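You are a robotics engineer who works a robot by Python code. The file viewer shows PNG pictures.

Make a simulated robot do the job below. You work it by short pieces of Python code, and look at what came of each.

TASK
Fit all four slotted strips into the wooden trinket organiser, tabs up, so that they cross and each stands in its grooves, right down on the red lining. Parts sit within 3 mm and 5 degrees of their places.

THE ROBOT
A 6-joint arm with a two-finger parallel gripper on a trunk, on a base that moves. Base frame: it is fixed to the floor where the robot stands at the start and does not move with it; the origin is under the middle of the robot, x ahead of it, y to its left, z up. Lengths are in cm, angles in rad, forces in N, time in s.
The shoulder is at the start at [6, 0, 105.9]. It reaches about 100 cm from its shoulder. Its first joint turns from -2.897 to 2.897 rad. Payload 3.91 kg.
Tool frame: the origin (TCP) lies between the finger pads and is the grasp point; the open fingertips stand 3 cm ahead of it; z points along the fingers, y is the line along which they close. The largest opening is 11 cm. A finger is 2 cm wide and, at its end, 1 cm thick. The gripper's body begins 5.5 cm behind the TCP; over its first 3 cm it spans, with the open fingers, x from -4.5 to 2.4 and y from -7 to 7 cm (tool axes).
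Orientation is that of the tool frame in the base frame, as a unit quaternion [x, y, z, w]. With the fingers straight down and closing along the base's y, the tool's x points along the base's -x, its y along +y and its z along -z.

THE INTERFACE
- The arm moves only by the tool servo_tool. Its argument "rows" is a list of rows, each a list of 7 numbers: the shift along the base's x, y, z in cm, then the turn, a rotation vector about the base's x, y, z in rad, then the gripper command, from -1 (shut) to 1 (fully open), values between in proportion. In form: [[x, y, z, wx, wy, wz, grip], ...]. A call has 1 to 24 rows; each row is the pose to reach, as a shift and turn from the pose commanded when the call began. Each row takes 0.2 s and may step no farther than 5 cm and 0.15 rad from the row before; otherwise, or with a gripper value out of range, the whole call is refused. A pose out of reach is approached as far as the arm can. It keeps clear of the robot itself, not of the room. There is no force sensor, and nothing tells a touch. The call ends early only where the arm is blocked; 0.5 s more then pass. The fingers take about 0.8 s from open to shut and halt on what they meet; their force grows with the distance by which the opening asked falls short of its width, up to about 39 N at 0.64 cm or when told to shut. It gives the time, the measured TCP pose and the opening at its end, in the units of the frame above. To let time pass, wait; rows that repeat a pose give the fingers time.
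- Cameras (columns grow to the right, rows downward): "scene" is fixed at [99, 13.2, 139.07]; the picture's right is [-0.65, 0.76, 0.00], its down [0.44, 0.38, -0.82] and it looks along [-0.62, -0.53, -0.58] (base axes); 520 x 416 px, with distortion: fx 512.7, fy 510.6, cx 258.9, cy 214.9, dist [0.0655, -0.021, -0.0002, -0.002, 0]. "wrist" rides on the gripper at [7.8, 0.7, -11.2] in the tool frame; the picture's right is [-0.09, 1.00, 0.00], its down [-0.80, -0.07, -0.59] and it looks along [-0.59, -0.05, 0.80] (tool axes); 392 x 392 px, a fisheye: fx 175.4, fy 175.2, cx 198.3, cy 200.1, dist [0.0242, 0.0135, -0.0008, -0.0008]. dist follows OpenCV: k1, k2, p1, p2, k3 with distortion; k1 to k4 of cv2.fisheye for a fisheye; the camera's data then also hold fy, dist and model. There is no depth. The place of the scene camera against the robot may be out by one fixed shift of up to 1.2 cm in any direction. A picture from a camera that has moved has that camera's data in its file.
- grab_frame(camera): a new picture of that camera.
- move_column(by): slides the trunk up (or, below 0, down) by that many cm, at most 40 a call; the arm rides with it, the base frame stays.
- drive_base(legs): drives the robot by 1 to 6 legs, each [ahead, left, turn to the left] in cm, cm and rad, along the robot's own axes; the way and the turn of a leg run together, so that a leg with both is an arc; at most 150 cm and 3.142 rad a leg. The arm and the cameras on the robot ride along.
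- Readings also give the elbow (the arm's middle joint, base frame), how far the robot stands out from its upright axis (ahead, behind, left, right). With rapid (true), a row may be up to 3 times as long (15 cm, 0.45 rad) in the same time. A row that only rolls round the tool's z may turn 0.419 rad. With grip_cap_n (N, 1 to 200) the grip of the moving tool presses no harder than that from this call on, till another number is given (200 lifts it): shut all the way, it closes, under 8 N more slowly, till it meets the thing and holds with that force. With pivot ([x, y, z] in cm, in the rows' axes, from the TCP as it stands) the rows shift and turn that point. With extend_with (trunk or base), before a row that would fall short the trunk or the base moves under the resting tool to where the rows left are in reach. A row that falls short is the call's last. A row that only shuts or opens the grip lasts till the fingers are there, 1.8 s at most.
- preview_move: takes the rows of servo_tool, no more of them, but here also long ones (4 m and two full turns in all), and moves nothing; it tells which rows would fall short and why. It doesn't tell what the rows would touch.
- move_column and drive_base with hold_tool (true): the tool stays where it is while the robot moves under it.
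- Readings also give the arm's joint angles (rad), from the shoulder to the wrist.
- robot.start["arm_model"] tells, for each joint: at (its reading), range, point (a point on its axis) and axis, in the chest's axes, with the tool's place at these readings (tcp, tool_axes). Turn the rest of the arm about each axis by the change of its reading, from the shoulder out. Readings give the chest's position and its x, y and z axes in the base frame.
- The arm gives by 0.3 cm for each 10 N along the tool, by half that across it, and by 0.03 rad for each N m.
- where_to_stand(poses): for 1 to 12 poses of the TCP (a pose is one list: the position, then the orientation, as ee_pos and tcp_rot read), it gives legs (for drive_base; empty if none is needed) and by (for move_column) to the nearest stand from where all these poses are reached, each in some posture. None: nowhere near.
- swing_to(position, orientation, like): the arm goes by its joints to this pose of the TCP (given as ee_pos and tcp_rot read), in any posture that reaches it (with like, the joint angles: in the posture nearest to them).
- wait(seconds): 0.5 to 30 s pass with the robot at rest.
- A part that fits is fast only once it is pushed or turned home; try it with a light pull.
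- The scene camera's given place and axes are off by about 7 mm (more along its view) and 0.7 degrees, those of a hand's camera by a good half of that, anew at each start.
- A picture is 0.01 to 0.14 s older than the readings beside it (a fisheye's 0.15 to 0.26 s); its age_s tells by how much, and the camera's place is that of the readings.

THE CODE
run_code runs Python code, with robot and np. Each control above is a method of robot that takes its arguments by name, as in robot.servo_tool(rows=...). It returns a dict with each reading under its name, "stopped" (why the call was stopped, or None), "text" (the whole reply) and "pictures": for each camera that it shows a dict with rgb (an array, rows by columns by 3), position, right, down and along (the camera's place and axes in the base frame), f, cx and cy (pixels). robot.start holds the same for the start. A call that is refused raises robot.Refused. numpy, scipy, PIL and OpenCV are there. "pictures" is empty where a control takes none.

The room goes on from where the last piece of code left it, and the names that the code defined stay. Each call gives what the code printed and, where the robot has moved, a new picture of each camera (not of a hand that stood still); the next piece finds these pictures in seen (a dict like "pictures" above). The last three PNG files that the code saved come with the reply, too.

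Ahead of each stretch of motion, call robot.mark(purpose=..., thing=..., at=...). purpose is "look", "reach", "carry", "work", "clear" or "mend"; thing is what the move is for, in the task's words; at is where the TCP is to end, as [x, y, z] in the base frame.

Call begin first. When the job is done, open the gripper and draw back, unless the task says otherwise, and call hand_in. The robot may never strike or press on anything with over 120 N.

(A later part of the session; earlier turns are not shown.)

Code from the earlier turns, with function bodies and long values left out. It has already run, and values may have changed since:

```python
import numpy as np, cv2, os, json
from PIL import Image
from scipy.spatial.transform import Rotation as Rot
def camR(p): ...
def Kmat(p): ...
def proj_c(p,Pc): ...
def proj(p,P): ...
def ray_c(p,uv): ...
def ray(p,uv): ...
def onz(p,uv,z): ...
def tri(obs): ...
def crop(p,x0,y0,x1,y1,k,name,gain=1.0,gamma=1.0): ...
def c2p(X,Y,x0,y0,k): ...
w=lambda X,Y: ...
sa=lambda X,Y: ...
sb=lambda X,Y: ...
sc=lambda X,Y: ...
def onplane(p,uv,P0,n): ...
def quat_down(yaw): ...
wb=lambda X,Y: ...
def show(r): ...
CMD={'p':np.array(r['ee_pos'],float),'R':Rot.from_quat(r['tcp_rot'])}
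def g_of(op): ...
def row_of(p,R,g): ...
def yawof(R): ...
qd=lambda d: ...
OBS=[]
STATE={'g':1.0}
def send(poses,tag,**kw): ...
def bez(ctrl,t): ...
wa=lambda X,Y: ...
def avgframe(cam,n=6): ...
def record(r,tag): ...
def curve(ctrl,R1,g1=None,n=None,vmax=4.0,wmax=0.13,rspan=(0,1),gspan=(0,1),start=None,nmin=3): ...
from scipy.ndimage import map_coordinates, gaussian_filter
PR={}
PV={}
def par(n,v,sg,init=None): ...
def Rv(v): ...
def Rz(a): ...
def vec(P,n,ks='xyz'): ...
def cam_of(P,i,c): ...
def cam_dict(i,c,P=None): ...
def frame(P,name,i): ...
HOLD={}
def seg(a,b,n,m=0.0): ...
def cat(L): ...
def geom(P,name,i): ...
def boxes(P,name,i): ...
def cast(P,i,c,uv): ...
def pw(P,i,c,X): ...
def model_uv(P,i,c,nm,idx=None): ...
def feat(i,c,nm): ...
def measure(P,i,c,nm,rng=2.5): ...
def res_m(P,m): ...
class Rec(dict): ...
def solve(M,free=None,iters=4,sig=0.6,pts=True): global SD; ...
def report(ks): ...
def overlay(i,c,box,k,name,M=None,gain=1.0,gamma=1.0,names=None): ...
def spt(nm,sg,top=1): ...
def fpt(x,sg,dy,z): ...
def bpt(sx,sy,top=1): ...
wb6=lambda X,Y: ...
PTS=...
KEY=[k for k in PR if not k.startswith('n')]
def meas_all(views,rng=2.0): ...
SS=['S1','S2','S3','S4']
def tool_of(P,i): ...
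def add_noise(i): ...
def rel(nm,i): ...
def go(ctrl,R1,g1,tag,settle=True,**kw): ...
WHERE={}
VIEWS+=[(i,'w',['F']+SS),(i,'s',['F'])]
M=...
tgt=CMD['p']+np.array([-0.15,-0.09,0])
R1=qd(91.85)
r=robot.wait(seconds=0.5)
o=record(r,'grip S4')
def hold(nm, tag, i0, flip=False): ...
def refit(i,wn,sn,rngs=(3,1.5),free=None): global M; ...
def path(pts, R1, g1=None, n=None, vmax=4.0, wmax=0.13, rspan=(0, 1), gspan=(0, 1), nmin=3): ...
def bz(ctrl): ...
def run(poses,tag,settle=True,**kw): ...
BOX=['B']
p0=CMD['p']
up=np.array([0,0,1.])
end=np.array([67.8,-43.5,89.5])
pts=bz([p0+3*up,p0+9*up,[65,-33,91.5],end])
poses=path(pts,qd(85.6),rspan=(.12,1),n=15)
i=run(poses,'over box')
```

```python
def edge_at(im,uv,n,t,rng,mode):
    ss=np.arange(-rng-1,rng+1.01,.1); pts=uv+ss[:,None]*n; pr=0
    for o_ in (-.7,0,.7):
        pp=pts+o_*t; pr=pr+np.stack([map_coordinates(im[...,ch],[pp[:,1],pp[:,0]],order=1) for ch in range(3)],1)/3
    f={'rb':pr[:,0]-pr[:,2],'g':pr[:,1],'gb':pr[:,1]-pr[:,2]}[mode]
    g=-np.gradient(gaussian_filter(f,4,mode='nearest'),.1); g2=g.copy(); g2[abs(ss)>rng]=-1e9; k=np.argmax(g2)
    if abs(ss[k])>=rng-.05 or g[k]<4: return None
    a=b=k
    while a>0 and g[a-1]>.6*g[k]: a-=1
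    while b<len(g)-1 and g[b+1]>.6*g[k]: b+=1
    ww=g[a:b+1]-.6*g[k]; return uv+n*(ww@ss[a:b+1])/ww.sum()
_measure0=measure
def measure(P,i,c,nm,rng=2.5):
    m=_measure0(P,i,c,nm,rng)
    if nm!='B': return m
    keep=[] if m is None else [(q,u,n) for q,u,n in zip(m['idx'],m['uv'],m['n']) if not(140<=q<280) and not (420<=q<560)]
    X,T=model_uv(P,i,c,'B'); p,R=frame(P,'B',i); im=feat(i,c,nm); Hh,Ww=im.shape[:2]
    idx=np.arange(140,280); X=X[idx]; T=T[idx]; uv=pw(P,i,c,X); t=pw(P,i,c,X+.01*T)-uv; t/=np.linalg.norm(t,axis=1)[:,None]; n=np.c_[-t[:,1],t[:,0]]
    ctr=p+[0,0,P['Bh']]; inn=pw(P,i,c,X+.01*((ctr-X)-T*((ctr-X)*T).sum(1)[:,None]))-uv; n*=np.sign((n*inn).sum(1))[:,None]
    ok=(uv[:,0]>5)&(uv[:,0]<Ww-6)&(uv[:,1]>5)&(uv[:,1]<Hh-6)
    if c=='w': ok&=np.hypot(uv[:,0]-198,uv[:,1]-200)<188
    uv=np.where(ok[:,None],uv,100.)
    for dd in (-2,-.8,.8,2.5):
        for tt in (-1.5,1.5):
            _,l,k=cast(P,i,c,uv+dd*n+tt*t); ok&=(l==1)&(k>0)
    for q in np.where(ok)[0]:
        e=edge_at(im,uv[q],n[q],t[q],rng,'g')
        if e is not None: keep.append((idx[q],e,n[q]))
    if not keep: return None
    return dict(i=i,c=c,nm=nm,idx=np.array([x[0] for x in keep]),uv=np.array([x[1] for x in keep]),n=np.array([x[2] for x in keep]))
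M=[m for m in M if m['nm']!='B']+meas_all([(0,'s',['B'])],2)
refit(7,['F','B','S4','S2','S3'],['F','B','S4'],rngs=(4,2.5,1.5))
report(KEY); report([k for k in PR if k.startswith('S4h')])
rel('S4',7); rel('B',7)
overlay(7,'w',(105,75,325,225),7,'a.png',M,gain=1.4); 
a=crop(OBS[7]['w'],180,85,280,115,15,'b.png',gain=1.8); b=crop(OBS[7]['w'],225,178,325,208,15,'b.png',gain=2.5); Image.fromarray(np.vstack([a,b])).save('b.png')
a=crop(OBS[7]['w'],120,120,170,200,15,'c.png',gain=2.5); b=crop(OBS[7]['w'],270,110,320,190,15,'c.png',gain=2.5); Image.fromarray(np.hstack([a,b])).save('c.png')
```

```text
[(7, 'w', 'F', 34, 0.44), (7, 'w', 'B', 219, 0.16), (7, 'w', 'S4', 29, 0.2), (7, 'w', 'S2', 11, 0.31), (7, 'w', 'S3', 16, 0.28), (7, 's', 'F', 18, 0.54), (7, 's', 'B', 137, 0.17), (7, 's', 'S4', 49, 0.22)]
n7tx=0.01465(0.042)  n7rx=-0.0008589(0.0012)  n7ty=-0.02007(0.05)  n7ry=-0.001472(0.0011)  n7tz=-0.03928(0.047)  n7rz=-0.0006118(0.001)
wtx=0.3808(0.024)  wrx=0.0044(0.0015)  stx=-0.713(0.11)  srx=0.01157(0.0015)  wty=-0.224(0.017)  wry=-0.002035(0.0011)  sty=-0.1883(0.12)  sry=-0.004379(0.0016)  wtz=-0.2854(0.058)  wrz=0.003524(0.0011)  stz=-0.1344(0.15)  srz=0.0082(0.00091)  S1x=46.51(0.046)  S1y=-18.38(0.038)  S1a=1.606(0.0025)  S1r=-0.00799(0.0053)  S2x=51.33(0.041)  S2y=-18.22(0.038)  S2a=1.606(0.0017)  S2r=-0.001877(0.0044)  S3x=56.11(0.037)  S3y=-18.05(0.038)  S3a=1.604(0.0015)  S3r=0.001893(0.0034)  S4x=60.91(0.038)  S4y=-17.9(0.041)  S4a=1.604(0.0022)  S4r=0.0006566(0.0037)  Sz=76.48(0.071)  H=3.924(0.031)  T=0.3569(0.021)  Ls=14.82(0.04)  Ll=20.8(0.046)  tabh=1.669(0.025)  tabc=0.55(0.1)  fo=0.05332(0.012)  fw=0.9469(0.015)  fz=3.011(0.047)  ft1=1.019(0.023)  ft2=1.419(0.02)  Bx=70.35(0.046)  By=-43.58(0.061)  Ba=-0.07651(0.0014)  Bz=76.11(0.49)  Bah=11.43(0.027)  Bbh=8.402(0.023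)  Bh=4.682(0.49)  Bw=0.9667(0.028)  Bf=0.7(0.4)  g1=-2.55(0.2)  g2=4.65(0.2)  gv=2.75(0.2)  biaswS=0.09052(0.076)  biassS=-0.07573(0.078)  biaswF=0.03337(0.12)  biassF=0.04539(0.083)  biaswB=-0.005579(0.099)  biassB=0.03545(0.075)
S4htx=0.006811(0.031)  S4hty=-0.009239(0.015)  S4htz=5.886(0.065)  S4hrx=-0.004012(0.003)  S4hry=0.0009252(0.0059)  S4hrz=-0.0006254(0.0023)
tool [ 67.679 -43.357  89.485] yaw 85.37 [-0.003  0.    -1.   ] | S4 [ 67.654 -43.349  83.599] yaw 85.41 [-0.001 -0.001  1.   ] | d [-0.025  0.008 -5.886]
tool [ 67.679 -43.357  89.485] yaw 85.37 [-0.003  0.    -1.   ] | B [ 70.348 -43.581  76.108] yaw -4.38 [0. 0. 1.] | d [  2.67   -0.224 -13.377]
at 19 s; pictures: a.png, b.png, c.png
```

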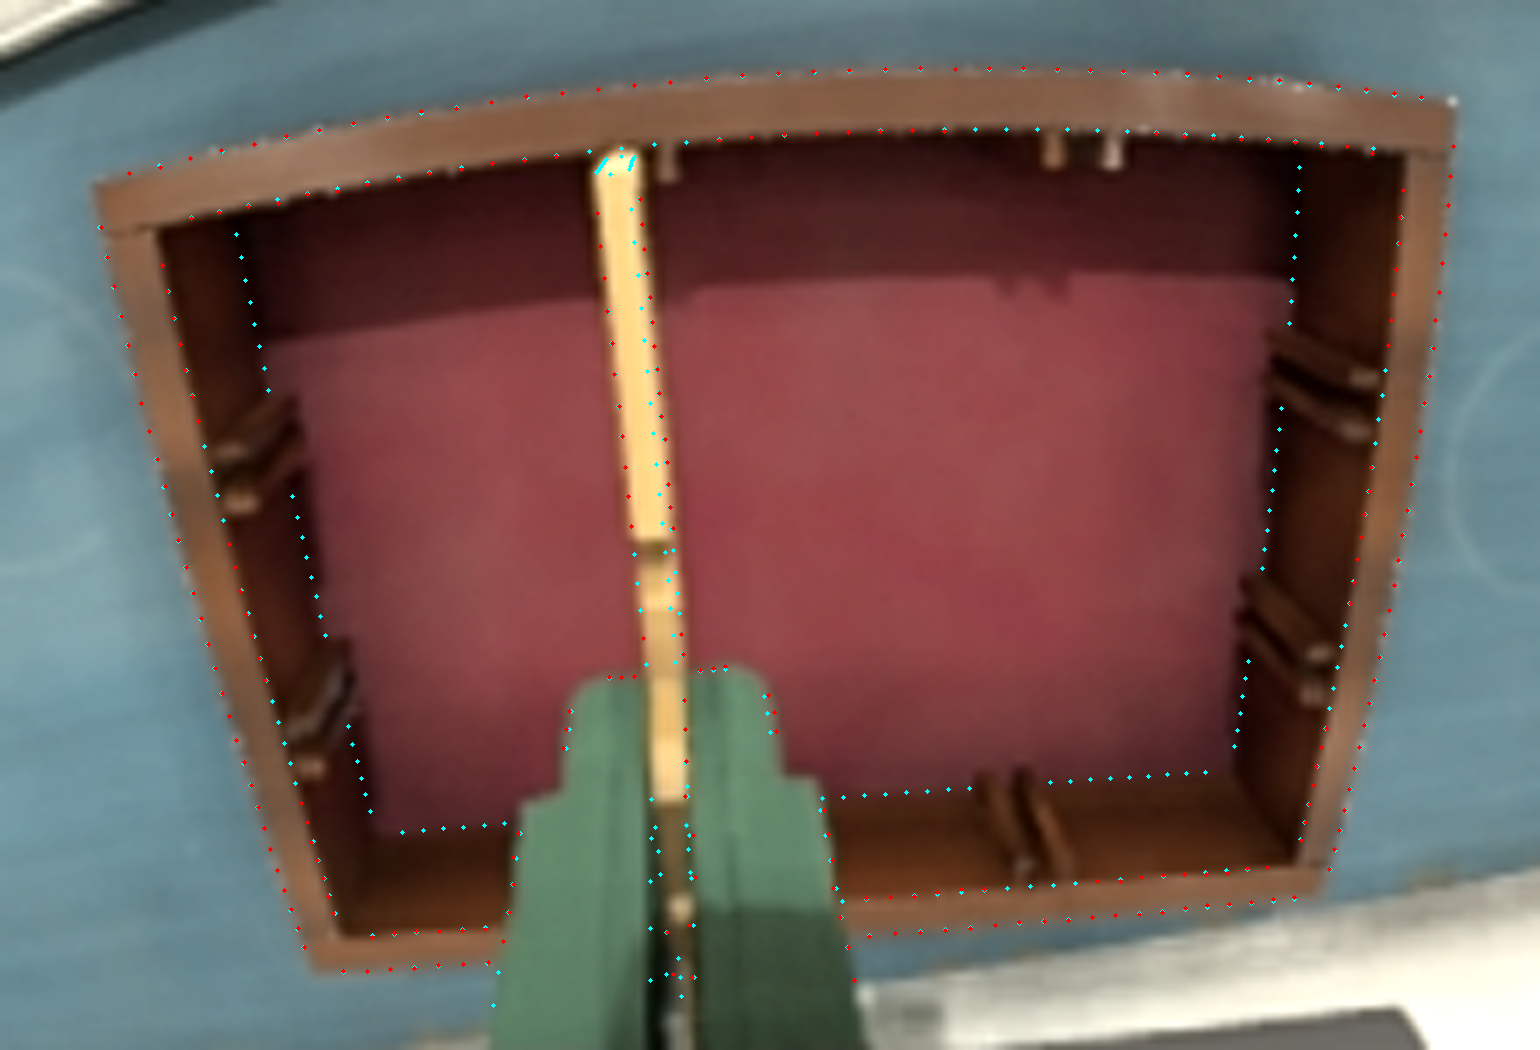

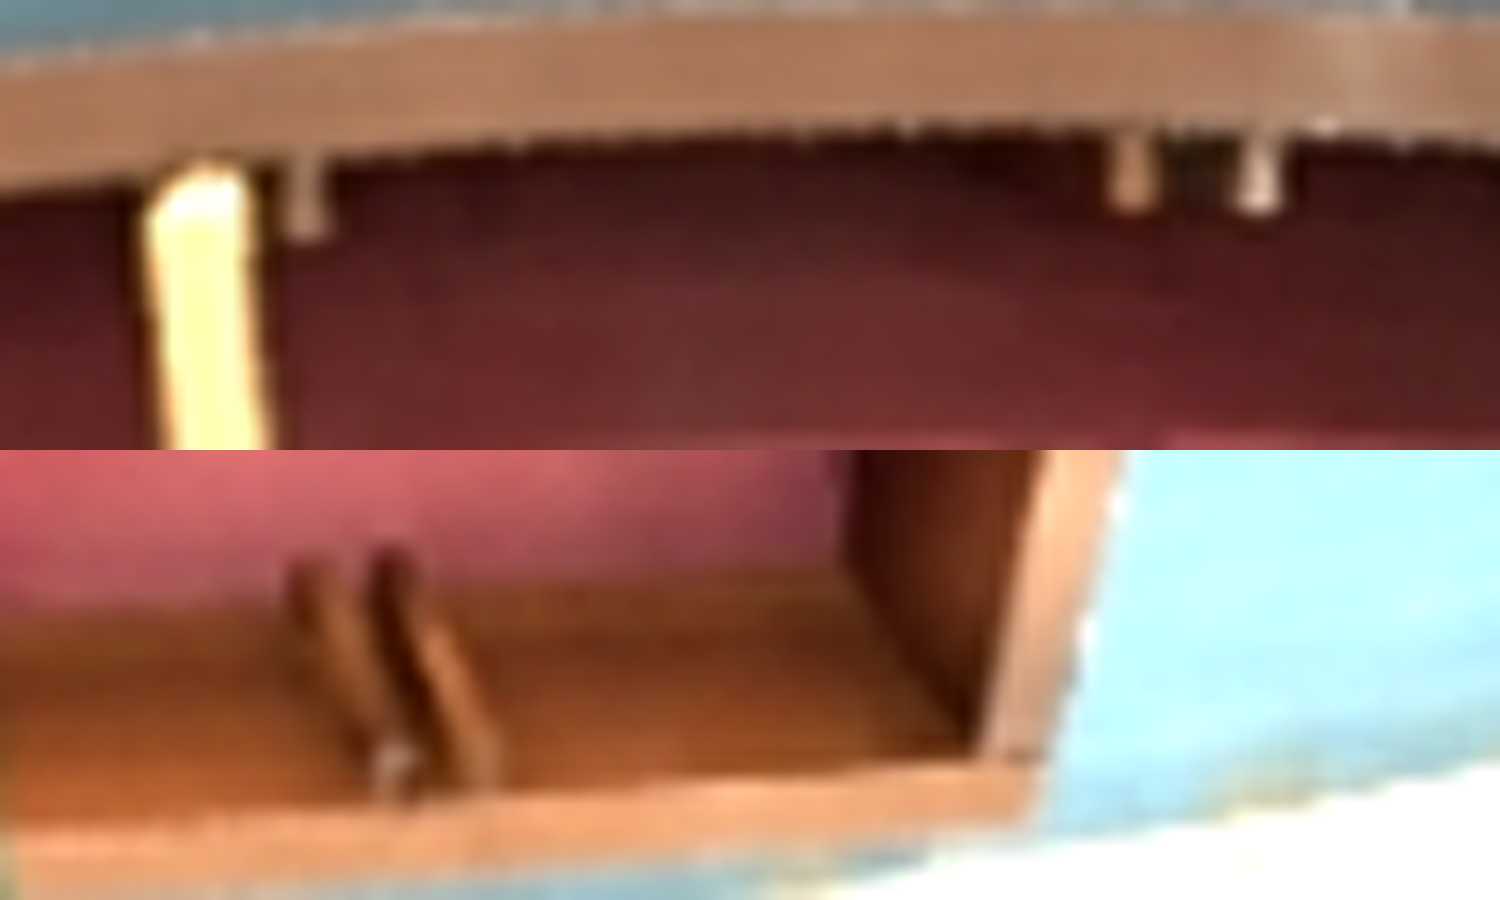

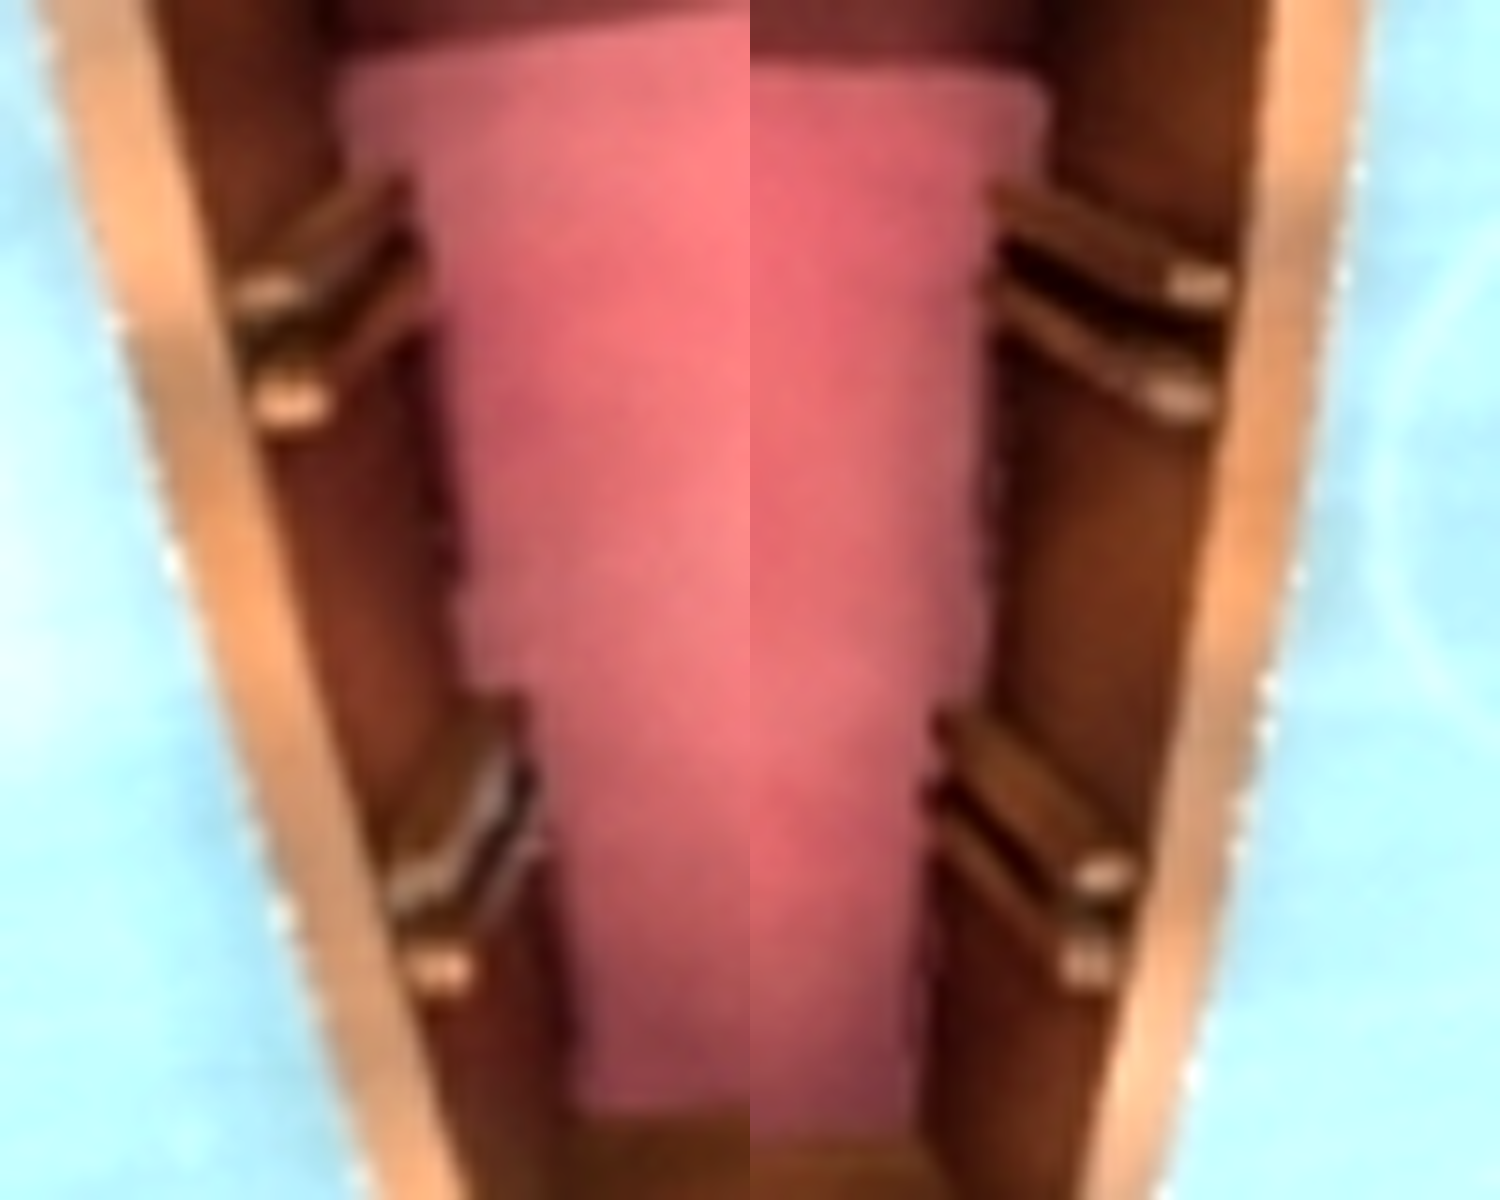

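```python
par('rs',.45,.1); par('rd',.25,.15); par('rz',0.1,.3)
def rib(g,side,sg):
    def f(P,i):
        p,R=frame(P,'B',i); z=P['Bh']-P['rz']
        if g in('g1','g2'): x=[P[g]+sg*P['rs'],side*(P['Bbh']-P['Bw']-P['rd']),z]
        else: x=[side*(P['Bah']-P['Bw']-P['rd']),P['gv']*(1 if g=='v+' else -1)+sg*P['rs'],z]
        return p+R@np.array(x)
    return f
t_=lambda X,Y:np.array(c2p(X,Y,180,85,15)); b_=lambda X,Y:np.array(c2p(X,Y-450,225,178,15)); l_=lambda X,Y:np.array(c2p(X,Y,120,120,15)); r_=lambda X,Y:np.array(c2p(X-750,Y,270,110,15))
PTS[:]=[(7,'w',rib('g1',1,1),t_(306,203),.4),(7,'w',rib('g2',1,-1),t_(1133,172),.4),(7,'w',rib('g2',1,1),t_(1259,175),.4),(7,'w',rib('g2',-1,-1),b_(397,772),.6),(7,'w',rib('g2',-1,1),b_(482,768),.6),
(7,'w',rib('v+',-1,1),l_(268,291),.4),(7,'w',rib('v+',-1,-1),l_(288,401),.4),(7,'w',rib('v-',-1,1),l_(415,888),.6),(7,'w',rib('v-',-1,-1),l_(440,966),.4),
(7,'w',rib('v+',1,1),r_(1197,284),.4),(7,'w',rib('v+',1,-1),r_(1180,397),.4),(7,'w',rib('v-',1,1),r_(1101,873),.4),(7,'w',rib('v-',1,-1),r_(1088,963),.4)]
for f_,q in [(rib('g2',-1,1),(308,400)),(rib('g2',-1,-1),(345,380)),(rib('g1',-1,1),(557,267)),(rib('g1',-1,-1),(590,252))]: PTS.append((2,'s',f_,np.array(sc(*q)),.8))
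PR['Bz']=(76.15,.15)
solve(M,iters=4)
report(['g1','g2','gv','rs','rd','rz','Bx','By','Ba','Bz','Bh','Bah','Bbh','Bw','Ls','Ll'])
print([np.round(pw(PV,q[0],q[1],q[2](PV,q[0]))[0]-q[3],1).tolist() for q in PTS])
def inbox(nm,i,show=True):
    p,R=frame(PV,'B',i); q,Q=frame(PV,nm,i); l=PV['Ll' if nm in('S2','S3') else 'Ls']/2
    E=(np.array([q+Q@[sg*l,0,0] for sg in (1,-1)])-p)@R; c=(q-p)@R; Qb=R.T@Q
    if show: print(nm,'bottom ends in box',E[0],E[1],'mid',c,'yaw %.2f'%np.degrees(np.arctan2(Qb[1,0],Qb[0,0])),'up',Qb[:,2].round(4),'rim',round(PV['Bh'],2))
    return c,Qb,R
inbox('S4',7);
# slot places along the strips, from the wrist picture at the tray
for i_ in (4,6):
    cd=cam_dict(i_,'w')
a=crop(OBS[6]['w'],55,130,165,215,14,'a.png',gain=1.3)
b=crop(OBS[7]['s'],225,280,380,400,10,'b.png',gain=1.3)
```

```text
g1=-2.571(0.042)  g2=4.588(0.032)  gv=2.793(0.022)  rs=0.4832(0.016)  rd=0.3449(0.025)  rz=0.1714(0.041)  Bx=70.35(0.046)  By=-43.58(0.061)  Ba=-0.07675(0.0014)  Bz=76.15(0.14)  Bh=4.638(0.16)  Bah=11.43(0.026)  Bbh=8.402(0.023)  Bw=0.9671(0.028)  Ls=14.82(0.04)  Ll=20.8(0.046)
[[-0.1, -0.0], [0.1, -0.0], [-0.1, -0.1], [-0.5, -0.3], [0.1, -0.5], [-0.2, 0.1], [0.2, 0.1], [0.1, -0.5], [0.1, 0.3], [-0.1, 0.2], [0.1, -0.1], [0.4, 0.1], [0.1, 0.1], [0.1, 0.2], [-0.2, 0.4], [-0.2, 0.3], [-0.5, -0.0]]
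S4 bottom ends in box [-2.679  7.432  7.453] [-2.729 -7.384  7.44 ] mid [-2.704  0.024  7.447] yaw 89.81 up [-0.001 -0.001  1.   ] rim 4.64
at 19 s; pictures: a.png, b.png
```

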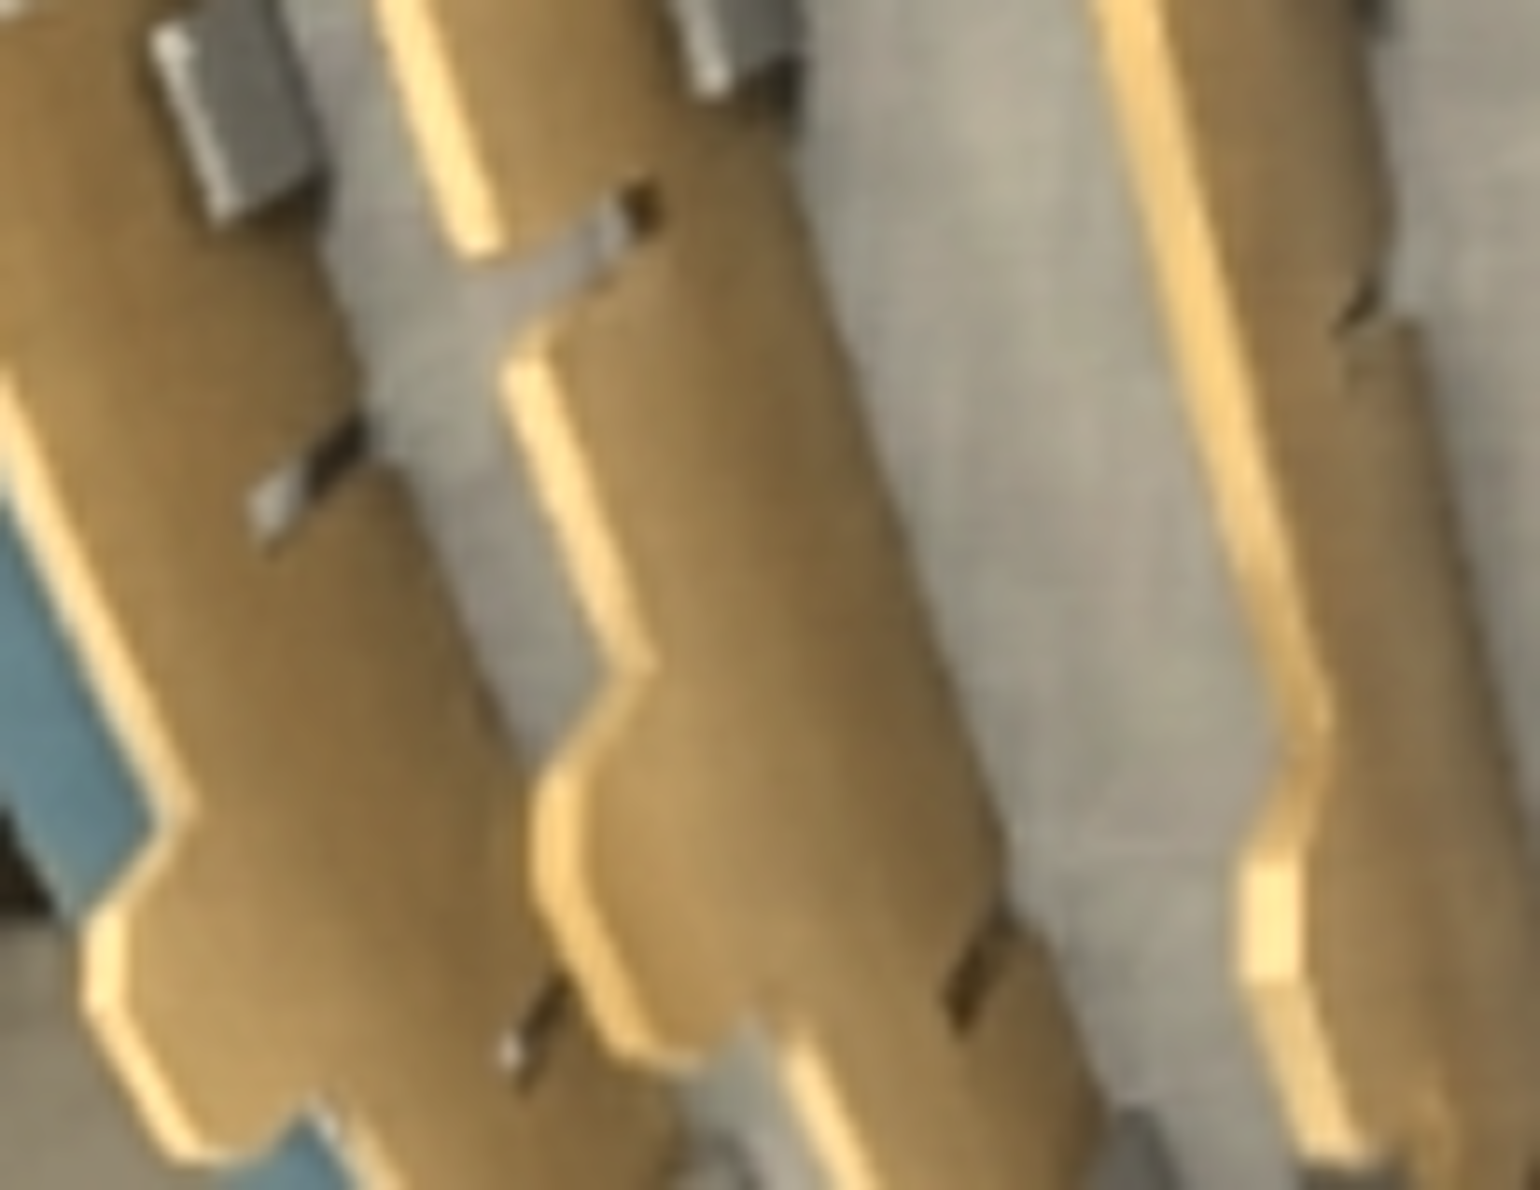

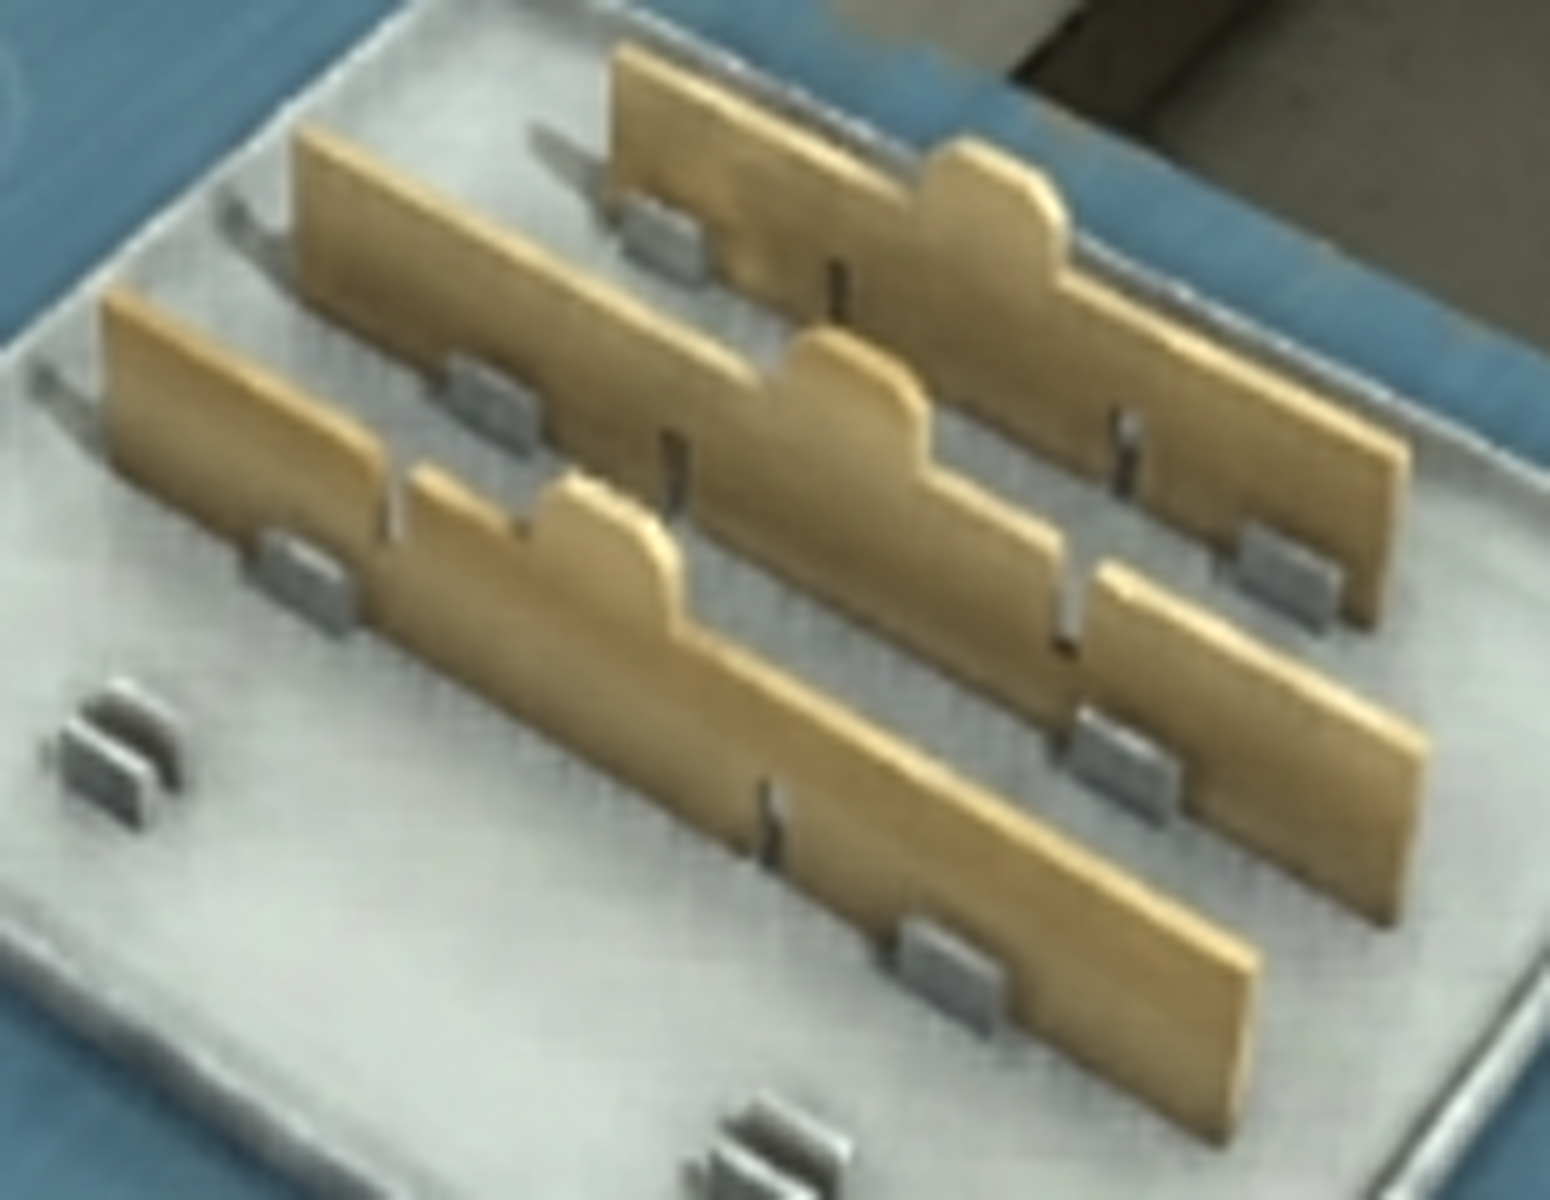

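```python
def aim(nm,i,u,v,h,yaw,tilt=False):
    # commanded pose that brings the strip's bottom middle to (u,v,h) in the box
    c,Qb,R=inbox(nm,i,False)
    dyaw=np.radians(yaw)-np.arctan2(Qb[1,0],Qb[0,0]); dyaw=(dyaw+np.pi)%(2*np.pi)-np.pi
    dR=Rot.from_rotvec([0,0,dyaw])
    if tilt:
        upv=R@Qb[:,2]; dR=dR*Rot.from_rotvec(np.cross(upv,[0,0,1]))
    p,_=tool_of(PV,i); q,_=frame(PV,nm,i); pb,_=frame(PV,'B',i); goal=pb+R@[u,v,h]
    d=goal-dR.apply(q-p)-p
    print('shift',d,'turn',dR.as_rotvec().round(4))
    return CMD['p']+d,dR*CMD['R']
p1,R1=aim('S4',7,PV['g1'],0,5.05,90)
i=run(path(bz([CMD['p'],[p1[0],p1[1],p1[2]+1],p1]),R1,n=4,rspan=(0,.6)),'above rim')
refit(i,['F','B','S4'],['F','B','S4'],rngs=(2.5,1.5))
inbox('S4',i); report(['g1','Bh','Bx','By','Ba']+[k for k in PR if k.startswith('S4h')])
overlay(i,'w',(90,65,330,235),6,'a.png',M,gain=1.4); crop(OBS[i]['w'],170,80,230,120,20,'b.png',gain=1.5); overlay(i,'s',(50,235,190,365),10,'c.png',M,gain=1.6);
```

```text
shift [ 0.13  -0.034 -2.397] turn [0.    0.    0.003]
8 above rim t 21.6 p [ 67.85 -43.49  87.01] yaw 85.95 zaxis [-0.004  0.002 -1.   ] op 0.3 | err [-0.08   0.044 -0.093] [0.002 0.004 0.003] stopped None q [0.482, 1.216, 0.0, 0.728, 0.0, 1.201, 1.159] chest [2.66, -5.25, 105.81]
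[(8, 'w', 'F', 34, 0.41), (8, 'w', 'B', 177, 0.17), (8, 'w', 'S4', 29, 0.13), (8, 's', 'F', 17, 0.55), (8, 's', 'B', 115, 0.19), (8, 's', 'S4', 51, 0.16)]
n8tx=-0.0199(0.037)  n8rx=-0.0003001(0.0012)  n8ty=0.01077(0.041)  n8ry=-0.0003872(0.0011)  n8tz=-0.0185(0.039)  n8rz=-0.0001544(0.00098)
S4 bottom ends in box [-2.61   7.453  5.031] [-2.531 -7.357  4.978] mid [-2.571  0.048  5.005] yaw 90.31 up [-0.001 -0.004  1.   ] rim 4.65
g1=-2.572(0.042)  Bh=4.648(0.16)  Bx=70.36(0.039)  By=-43.58(0.05)  Ba=-0.07653(0.0012)  S4htx=0.01518(0.029)  S4hty=-0.00376(0.013)  S4htz=5.882(0.062)  S4hrx=-0.005066(0.0029)  S4hry=0.001982(0.0055)  S4hrz=-0.0008344(0.002)
at 22 s; pictures: scene, wrist, a.png, b.png, c.png
```

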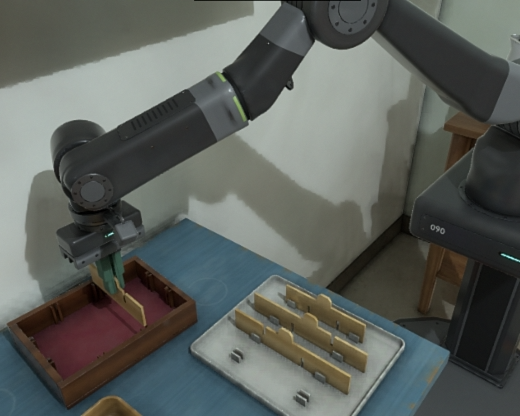

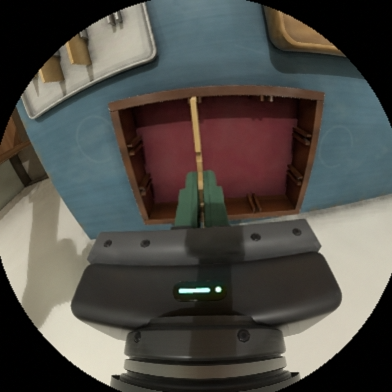

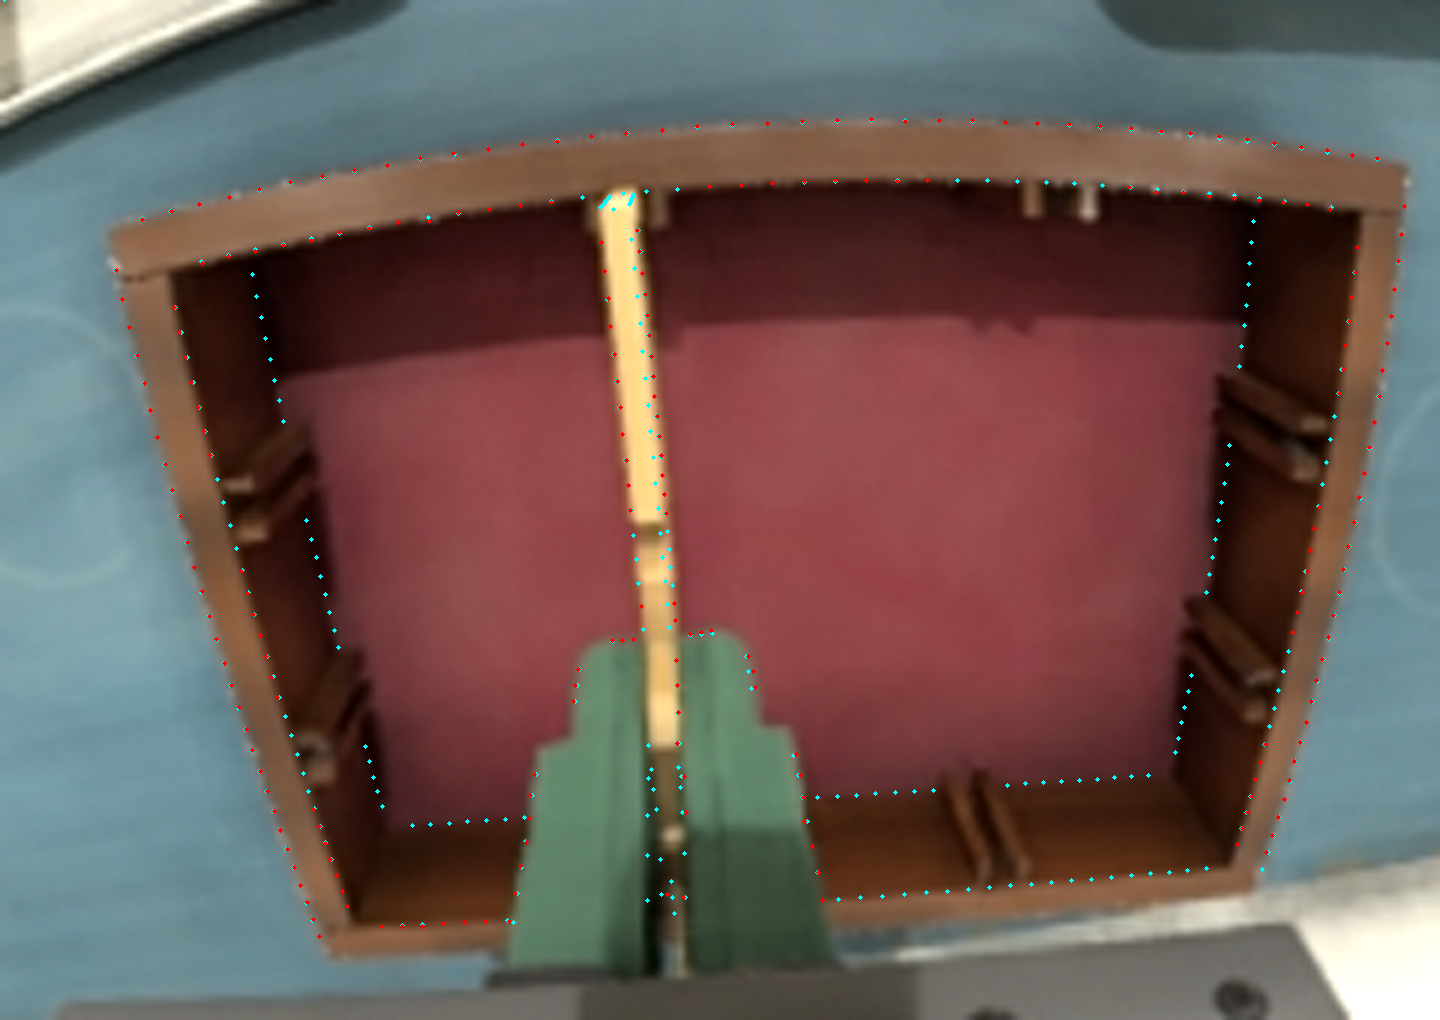

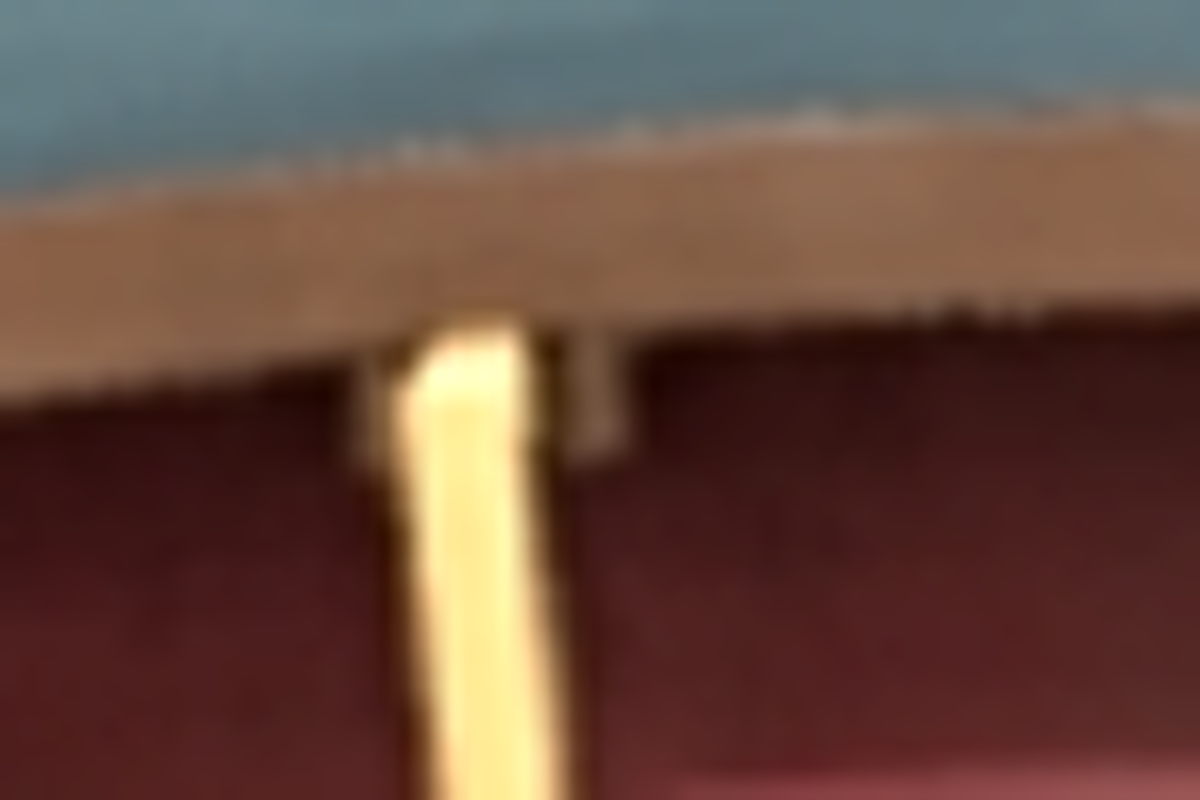

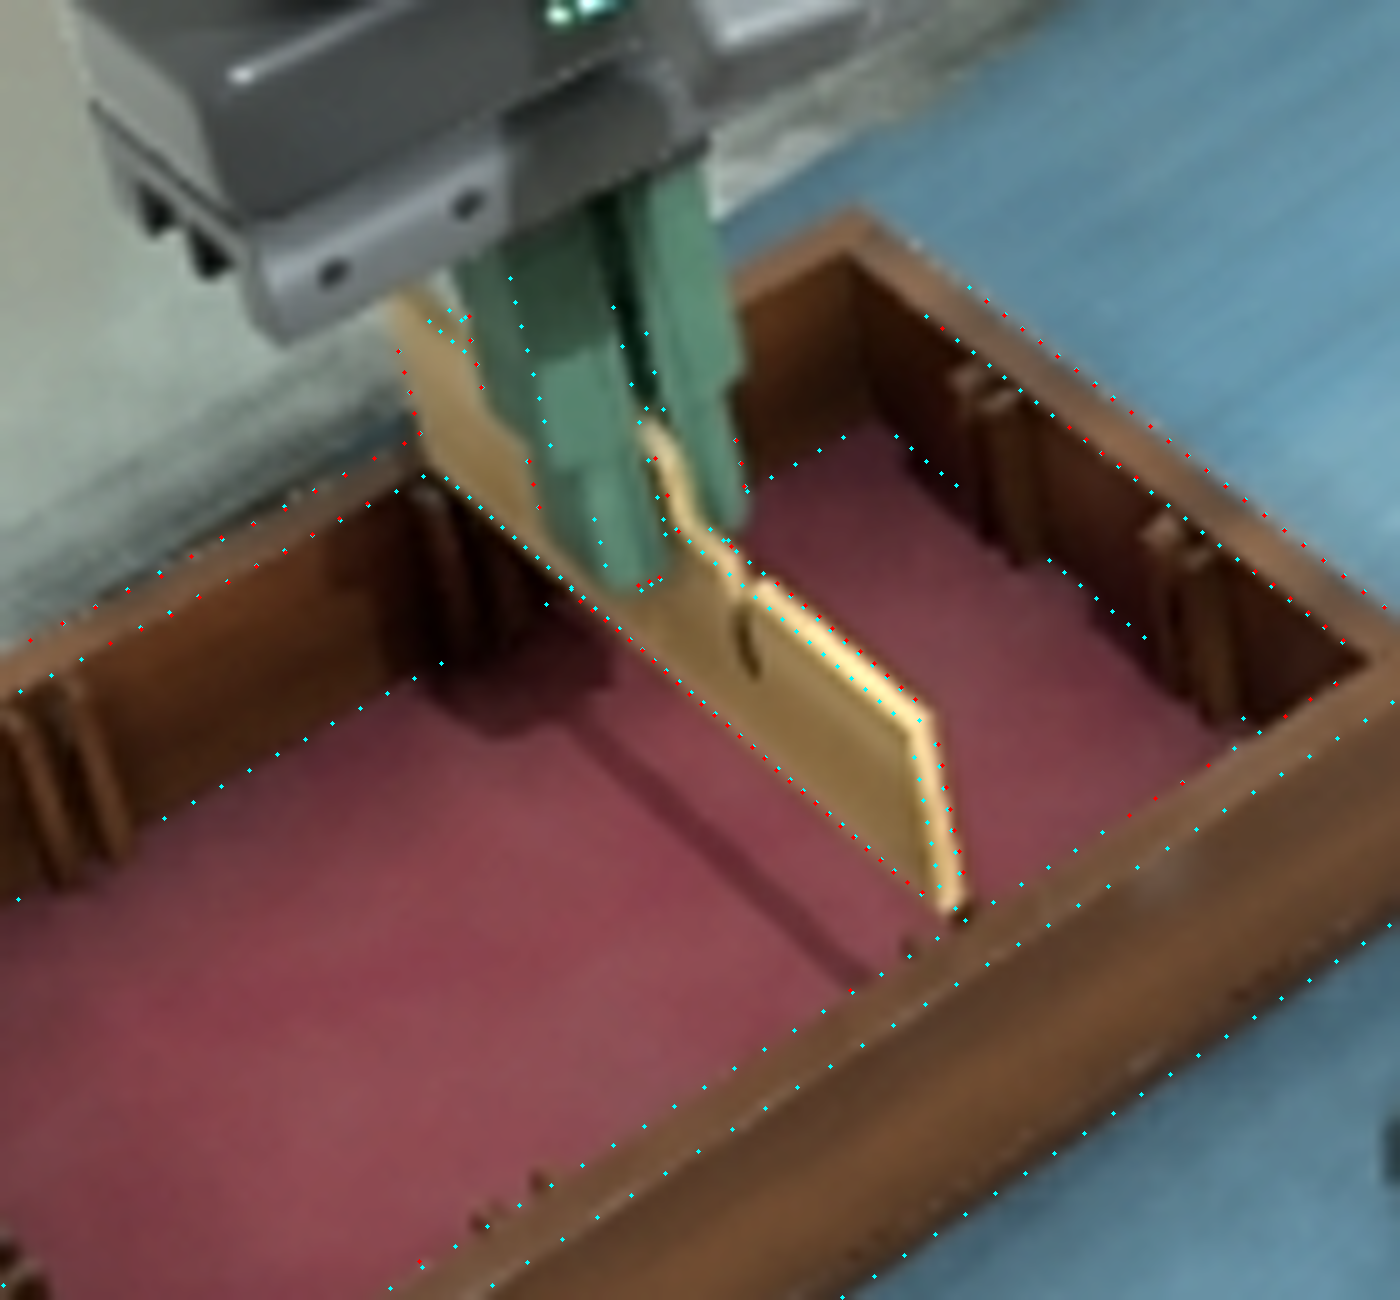

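```python
p1,R1=aim('S4',8,PV['g1'],-0.02,3.7,90.15)
p0=CMD['p']
poses=[(np.array([p1[0],p1[1],p0[2]-.1]),R1,-1.),(np.array([p1[0],p1[1],p0[2]-.35]),R1,-1.),(np.array([p1[0],p1[1],p0[2]-.7]),R1,-1.),(np.array([p1[0],p1[1],p0[2]-1.05]),R1,-1.),(p1,R1,-1.)]
i=run(poses,'entered')
refit(i,['F','B','S4'],['F','B','S4'],rngs=(2.5,1.5))
inbox('S4',i); report(['g1','Bh','Bx','By','Ba']+[k for k in PR if k.startswith('S4h')])
crop(OBS[i]['w'],170,80,230,120,20,'b.png',gain=1.5); overlay(i,'s',(50,235,190,365),10,'c.png',M,gain=1.6);
```

```text
shift [-0.007 -0.068 -1.305] turn [ 0.     0.    -0.003]
9 entered t 23.2 p [ 67.89 -43.51  85.92] yaw 85.70 zaxis [-0.007  0.002 -1.   ] op 0.3 | err [-0.033  0.092  0.122] [0.002 0.007 0.001] stopped None q [0.482, 1.234, 0.0, 0.724, -0.003, 1.187, 1.162] chest [2.64, -5.26, 105.81]
[(9, 'w', 'F', 34, 0.42), (9, 'w', 'B', 166, 0.14), (9, 'w', 'S4', 28, 0.11), (9, 's', 'F', 17, 0.49), (9, 's', 'B', 111, 0.18), (9, 's', 'S4', 47, 0.23)]
n9tx=0.05116(0.034)  n9rx=-0.0003029(0.0012)  n9ty=0.02163(0.035)  n9ry=-0.0004667(0.0011)  n9tz=-0.00777(0.035)  n9rz=7.211e-05(0.00093)
S4 bottom ends in box [-2.587  7.385  3.933] [-2.541 -7.419  3.886] mid [-2.564 -0.017  3.91 ] yaw 90.18 up [ 0.001 -0.003  1.   ] rim 4.65
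g1=-2.573(0.042)  Bh=4.648(0.16)  Bx=70.35(0.035)  By=-43.59(0.044)  Ba=-0.07668(0.0011)  S4htx=0.02097(0.029)  S4hty=-0.0008261(0.012)  S4htz=5.885(0.061)  S4hrx=-0.005716(0.0028)  S4hry=0.002994(0.0053)  S4hrz=-0.000864(0.0019)
at 23 s; pictures: scene, wrist, b.png, c.png
```

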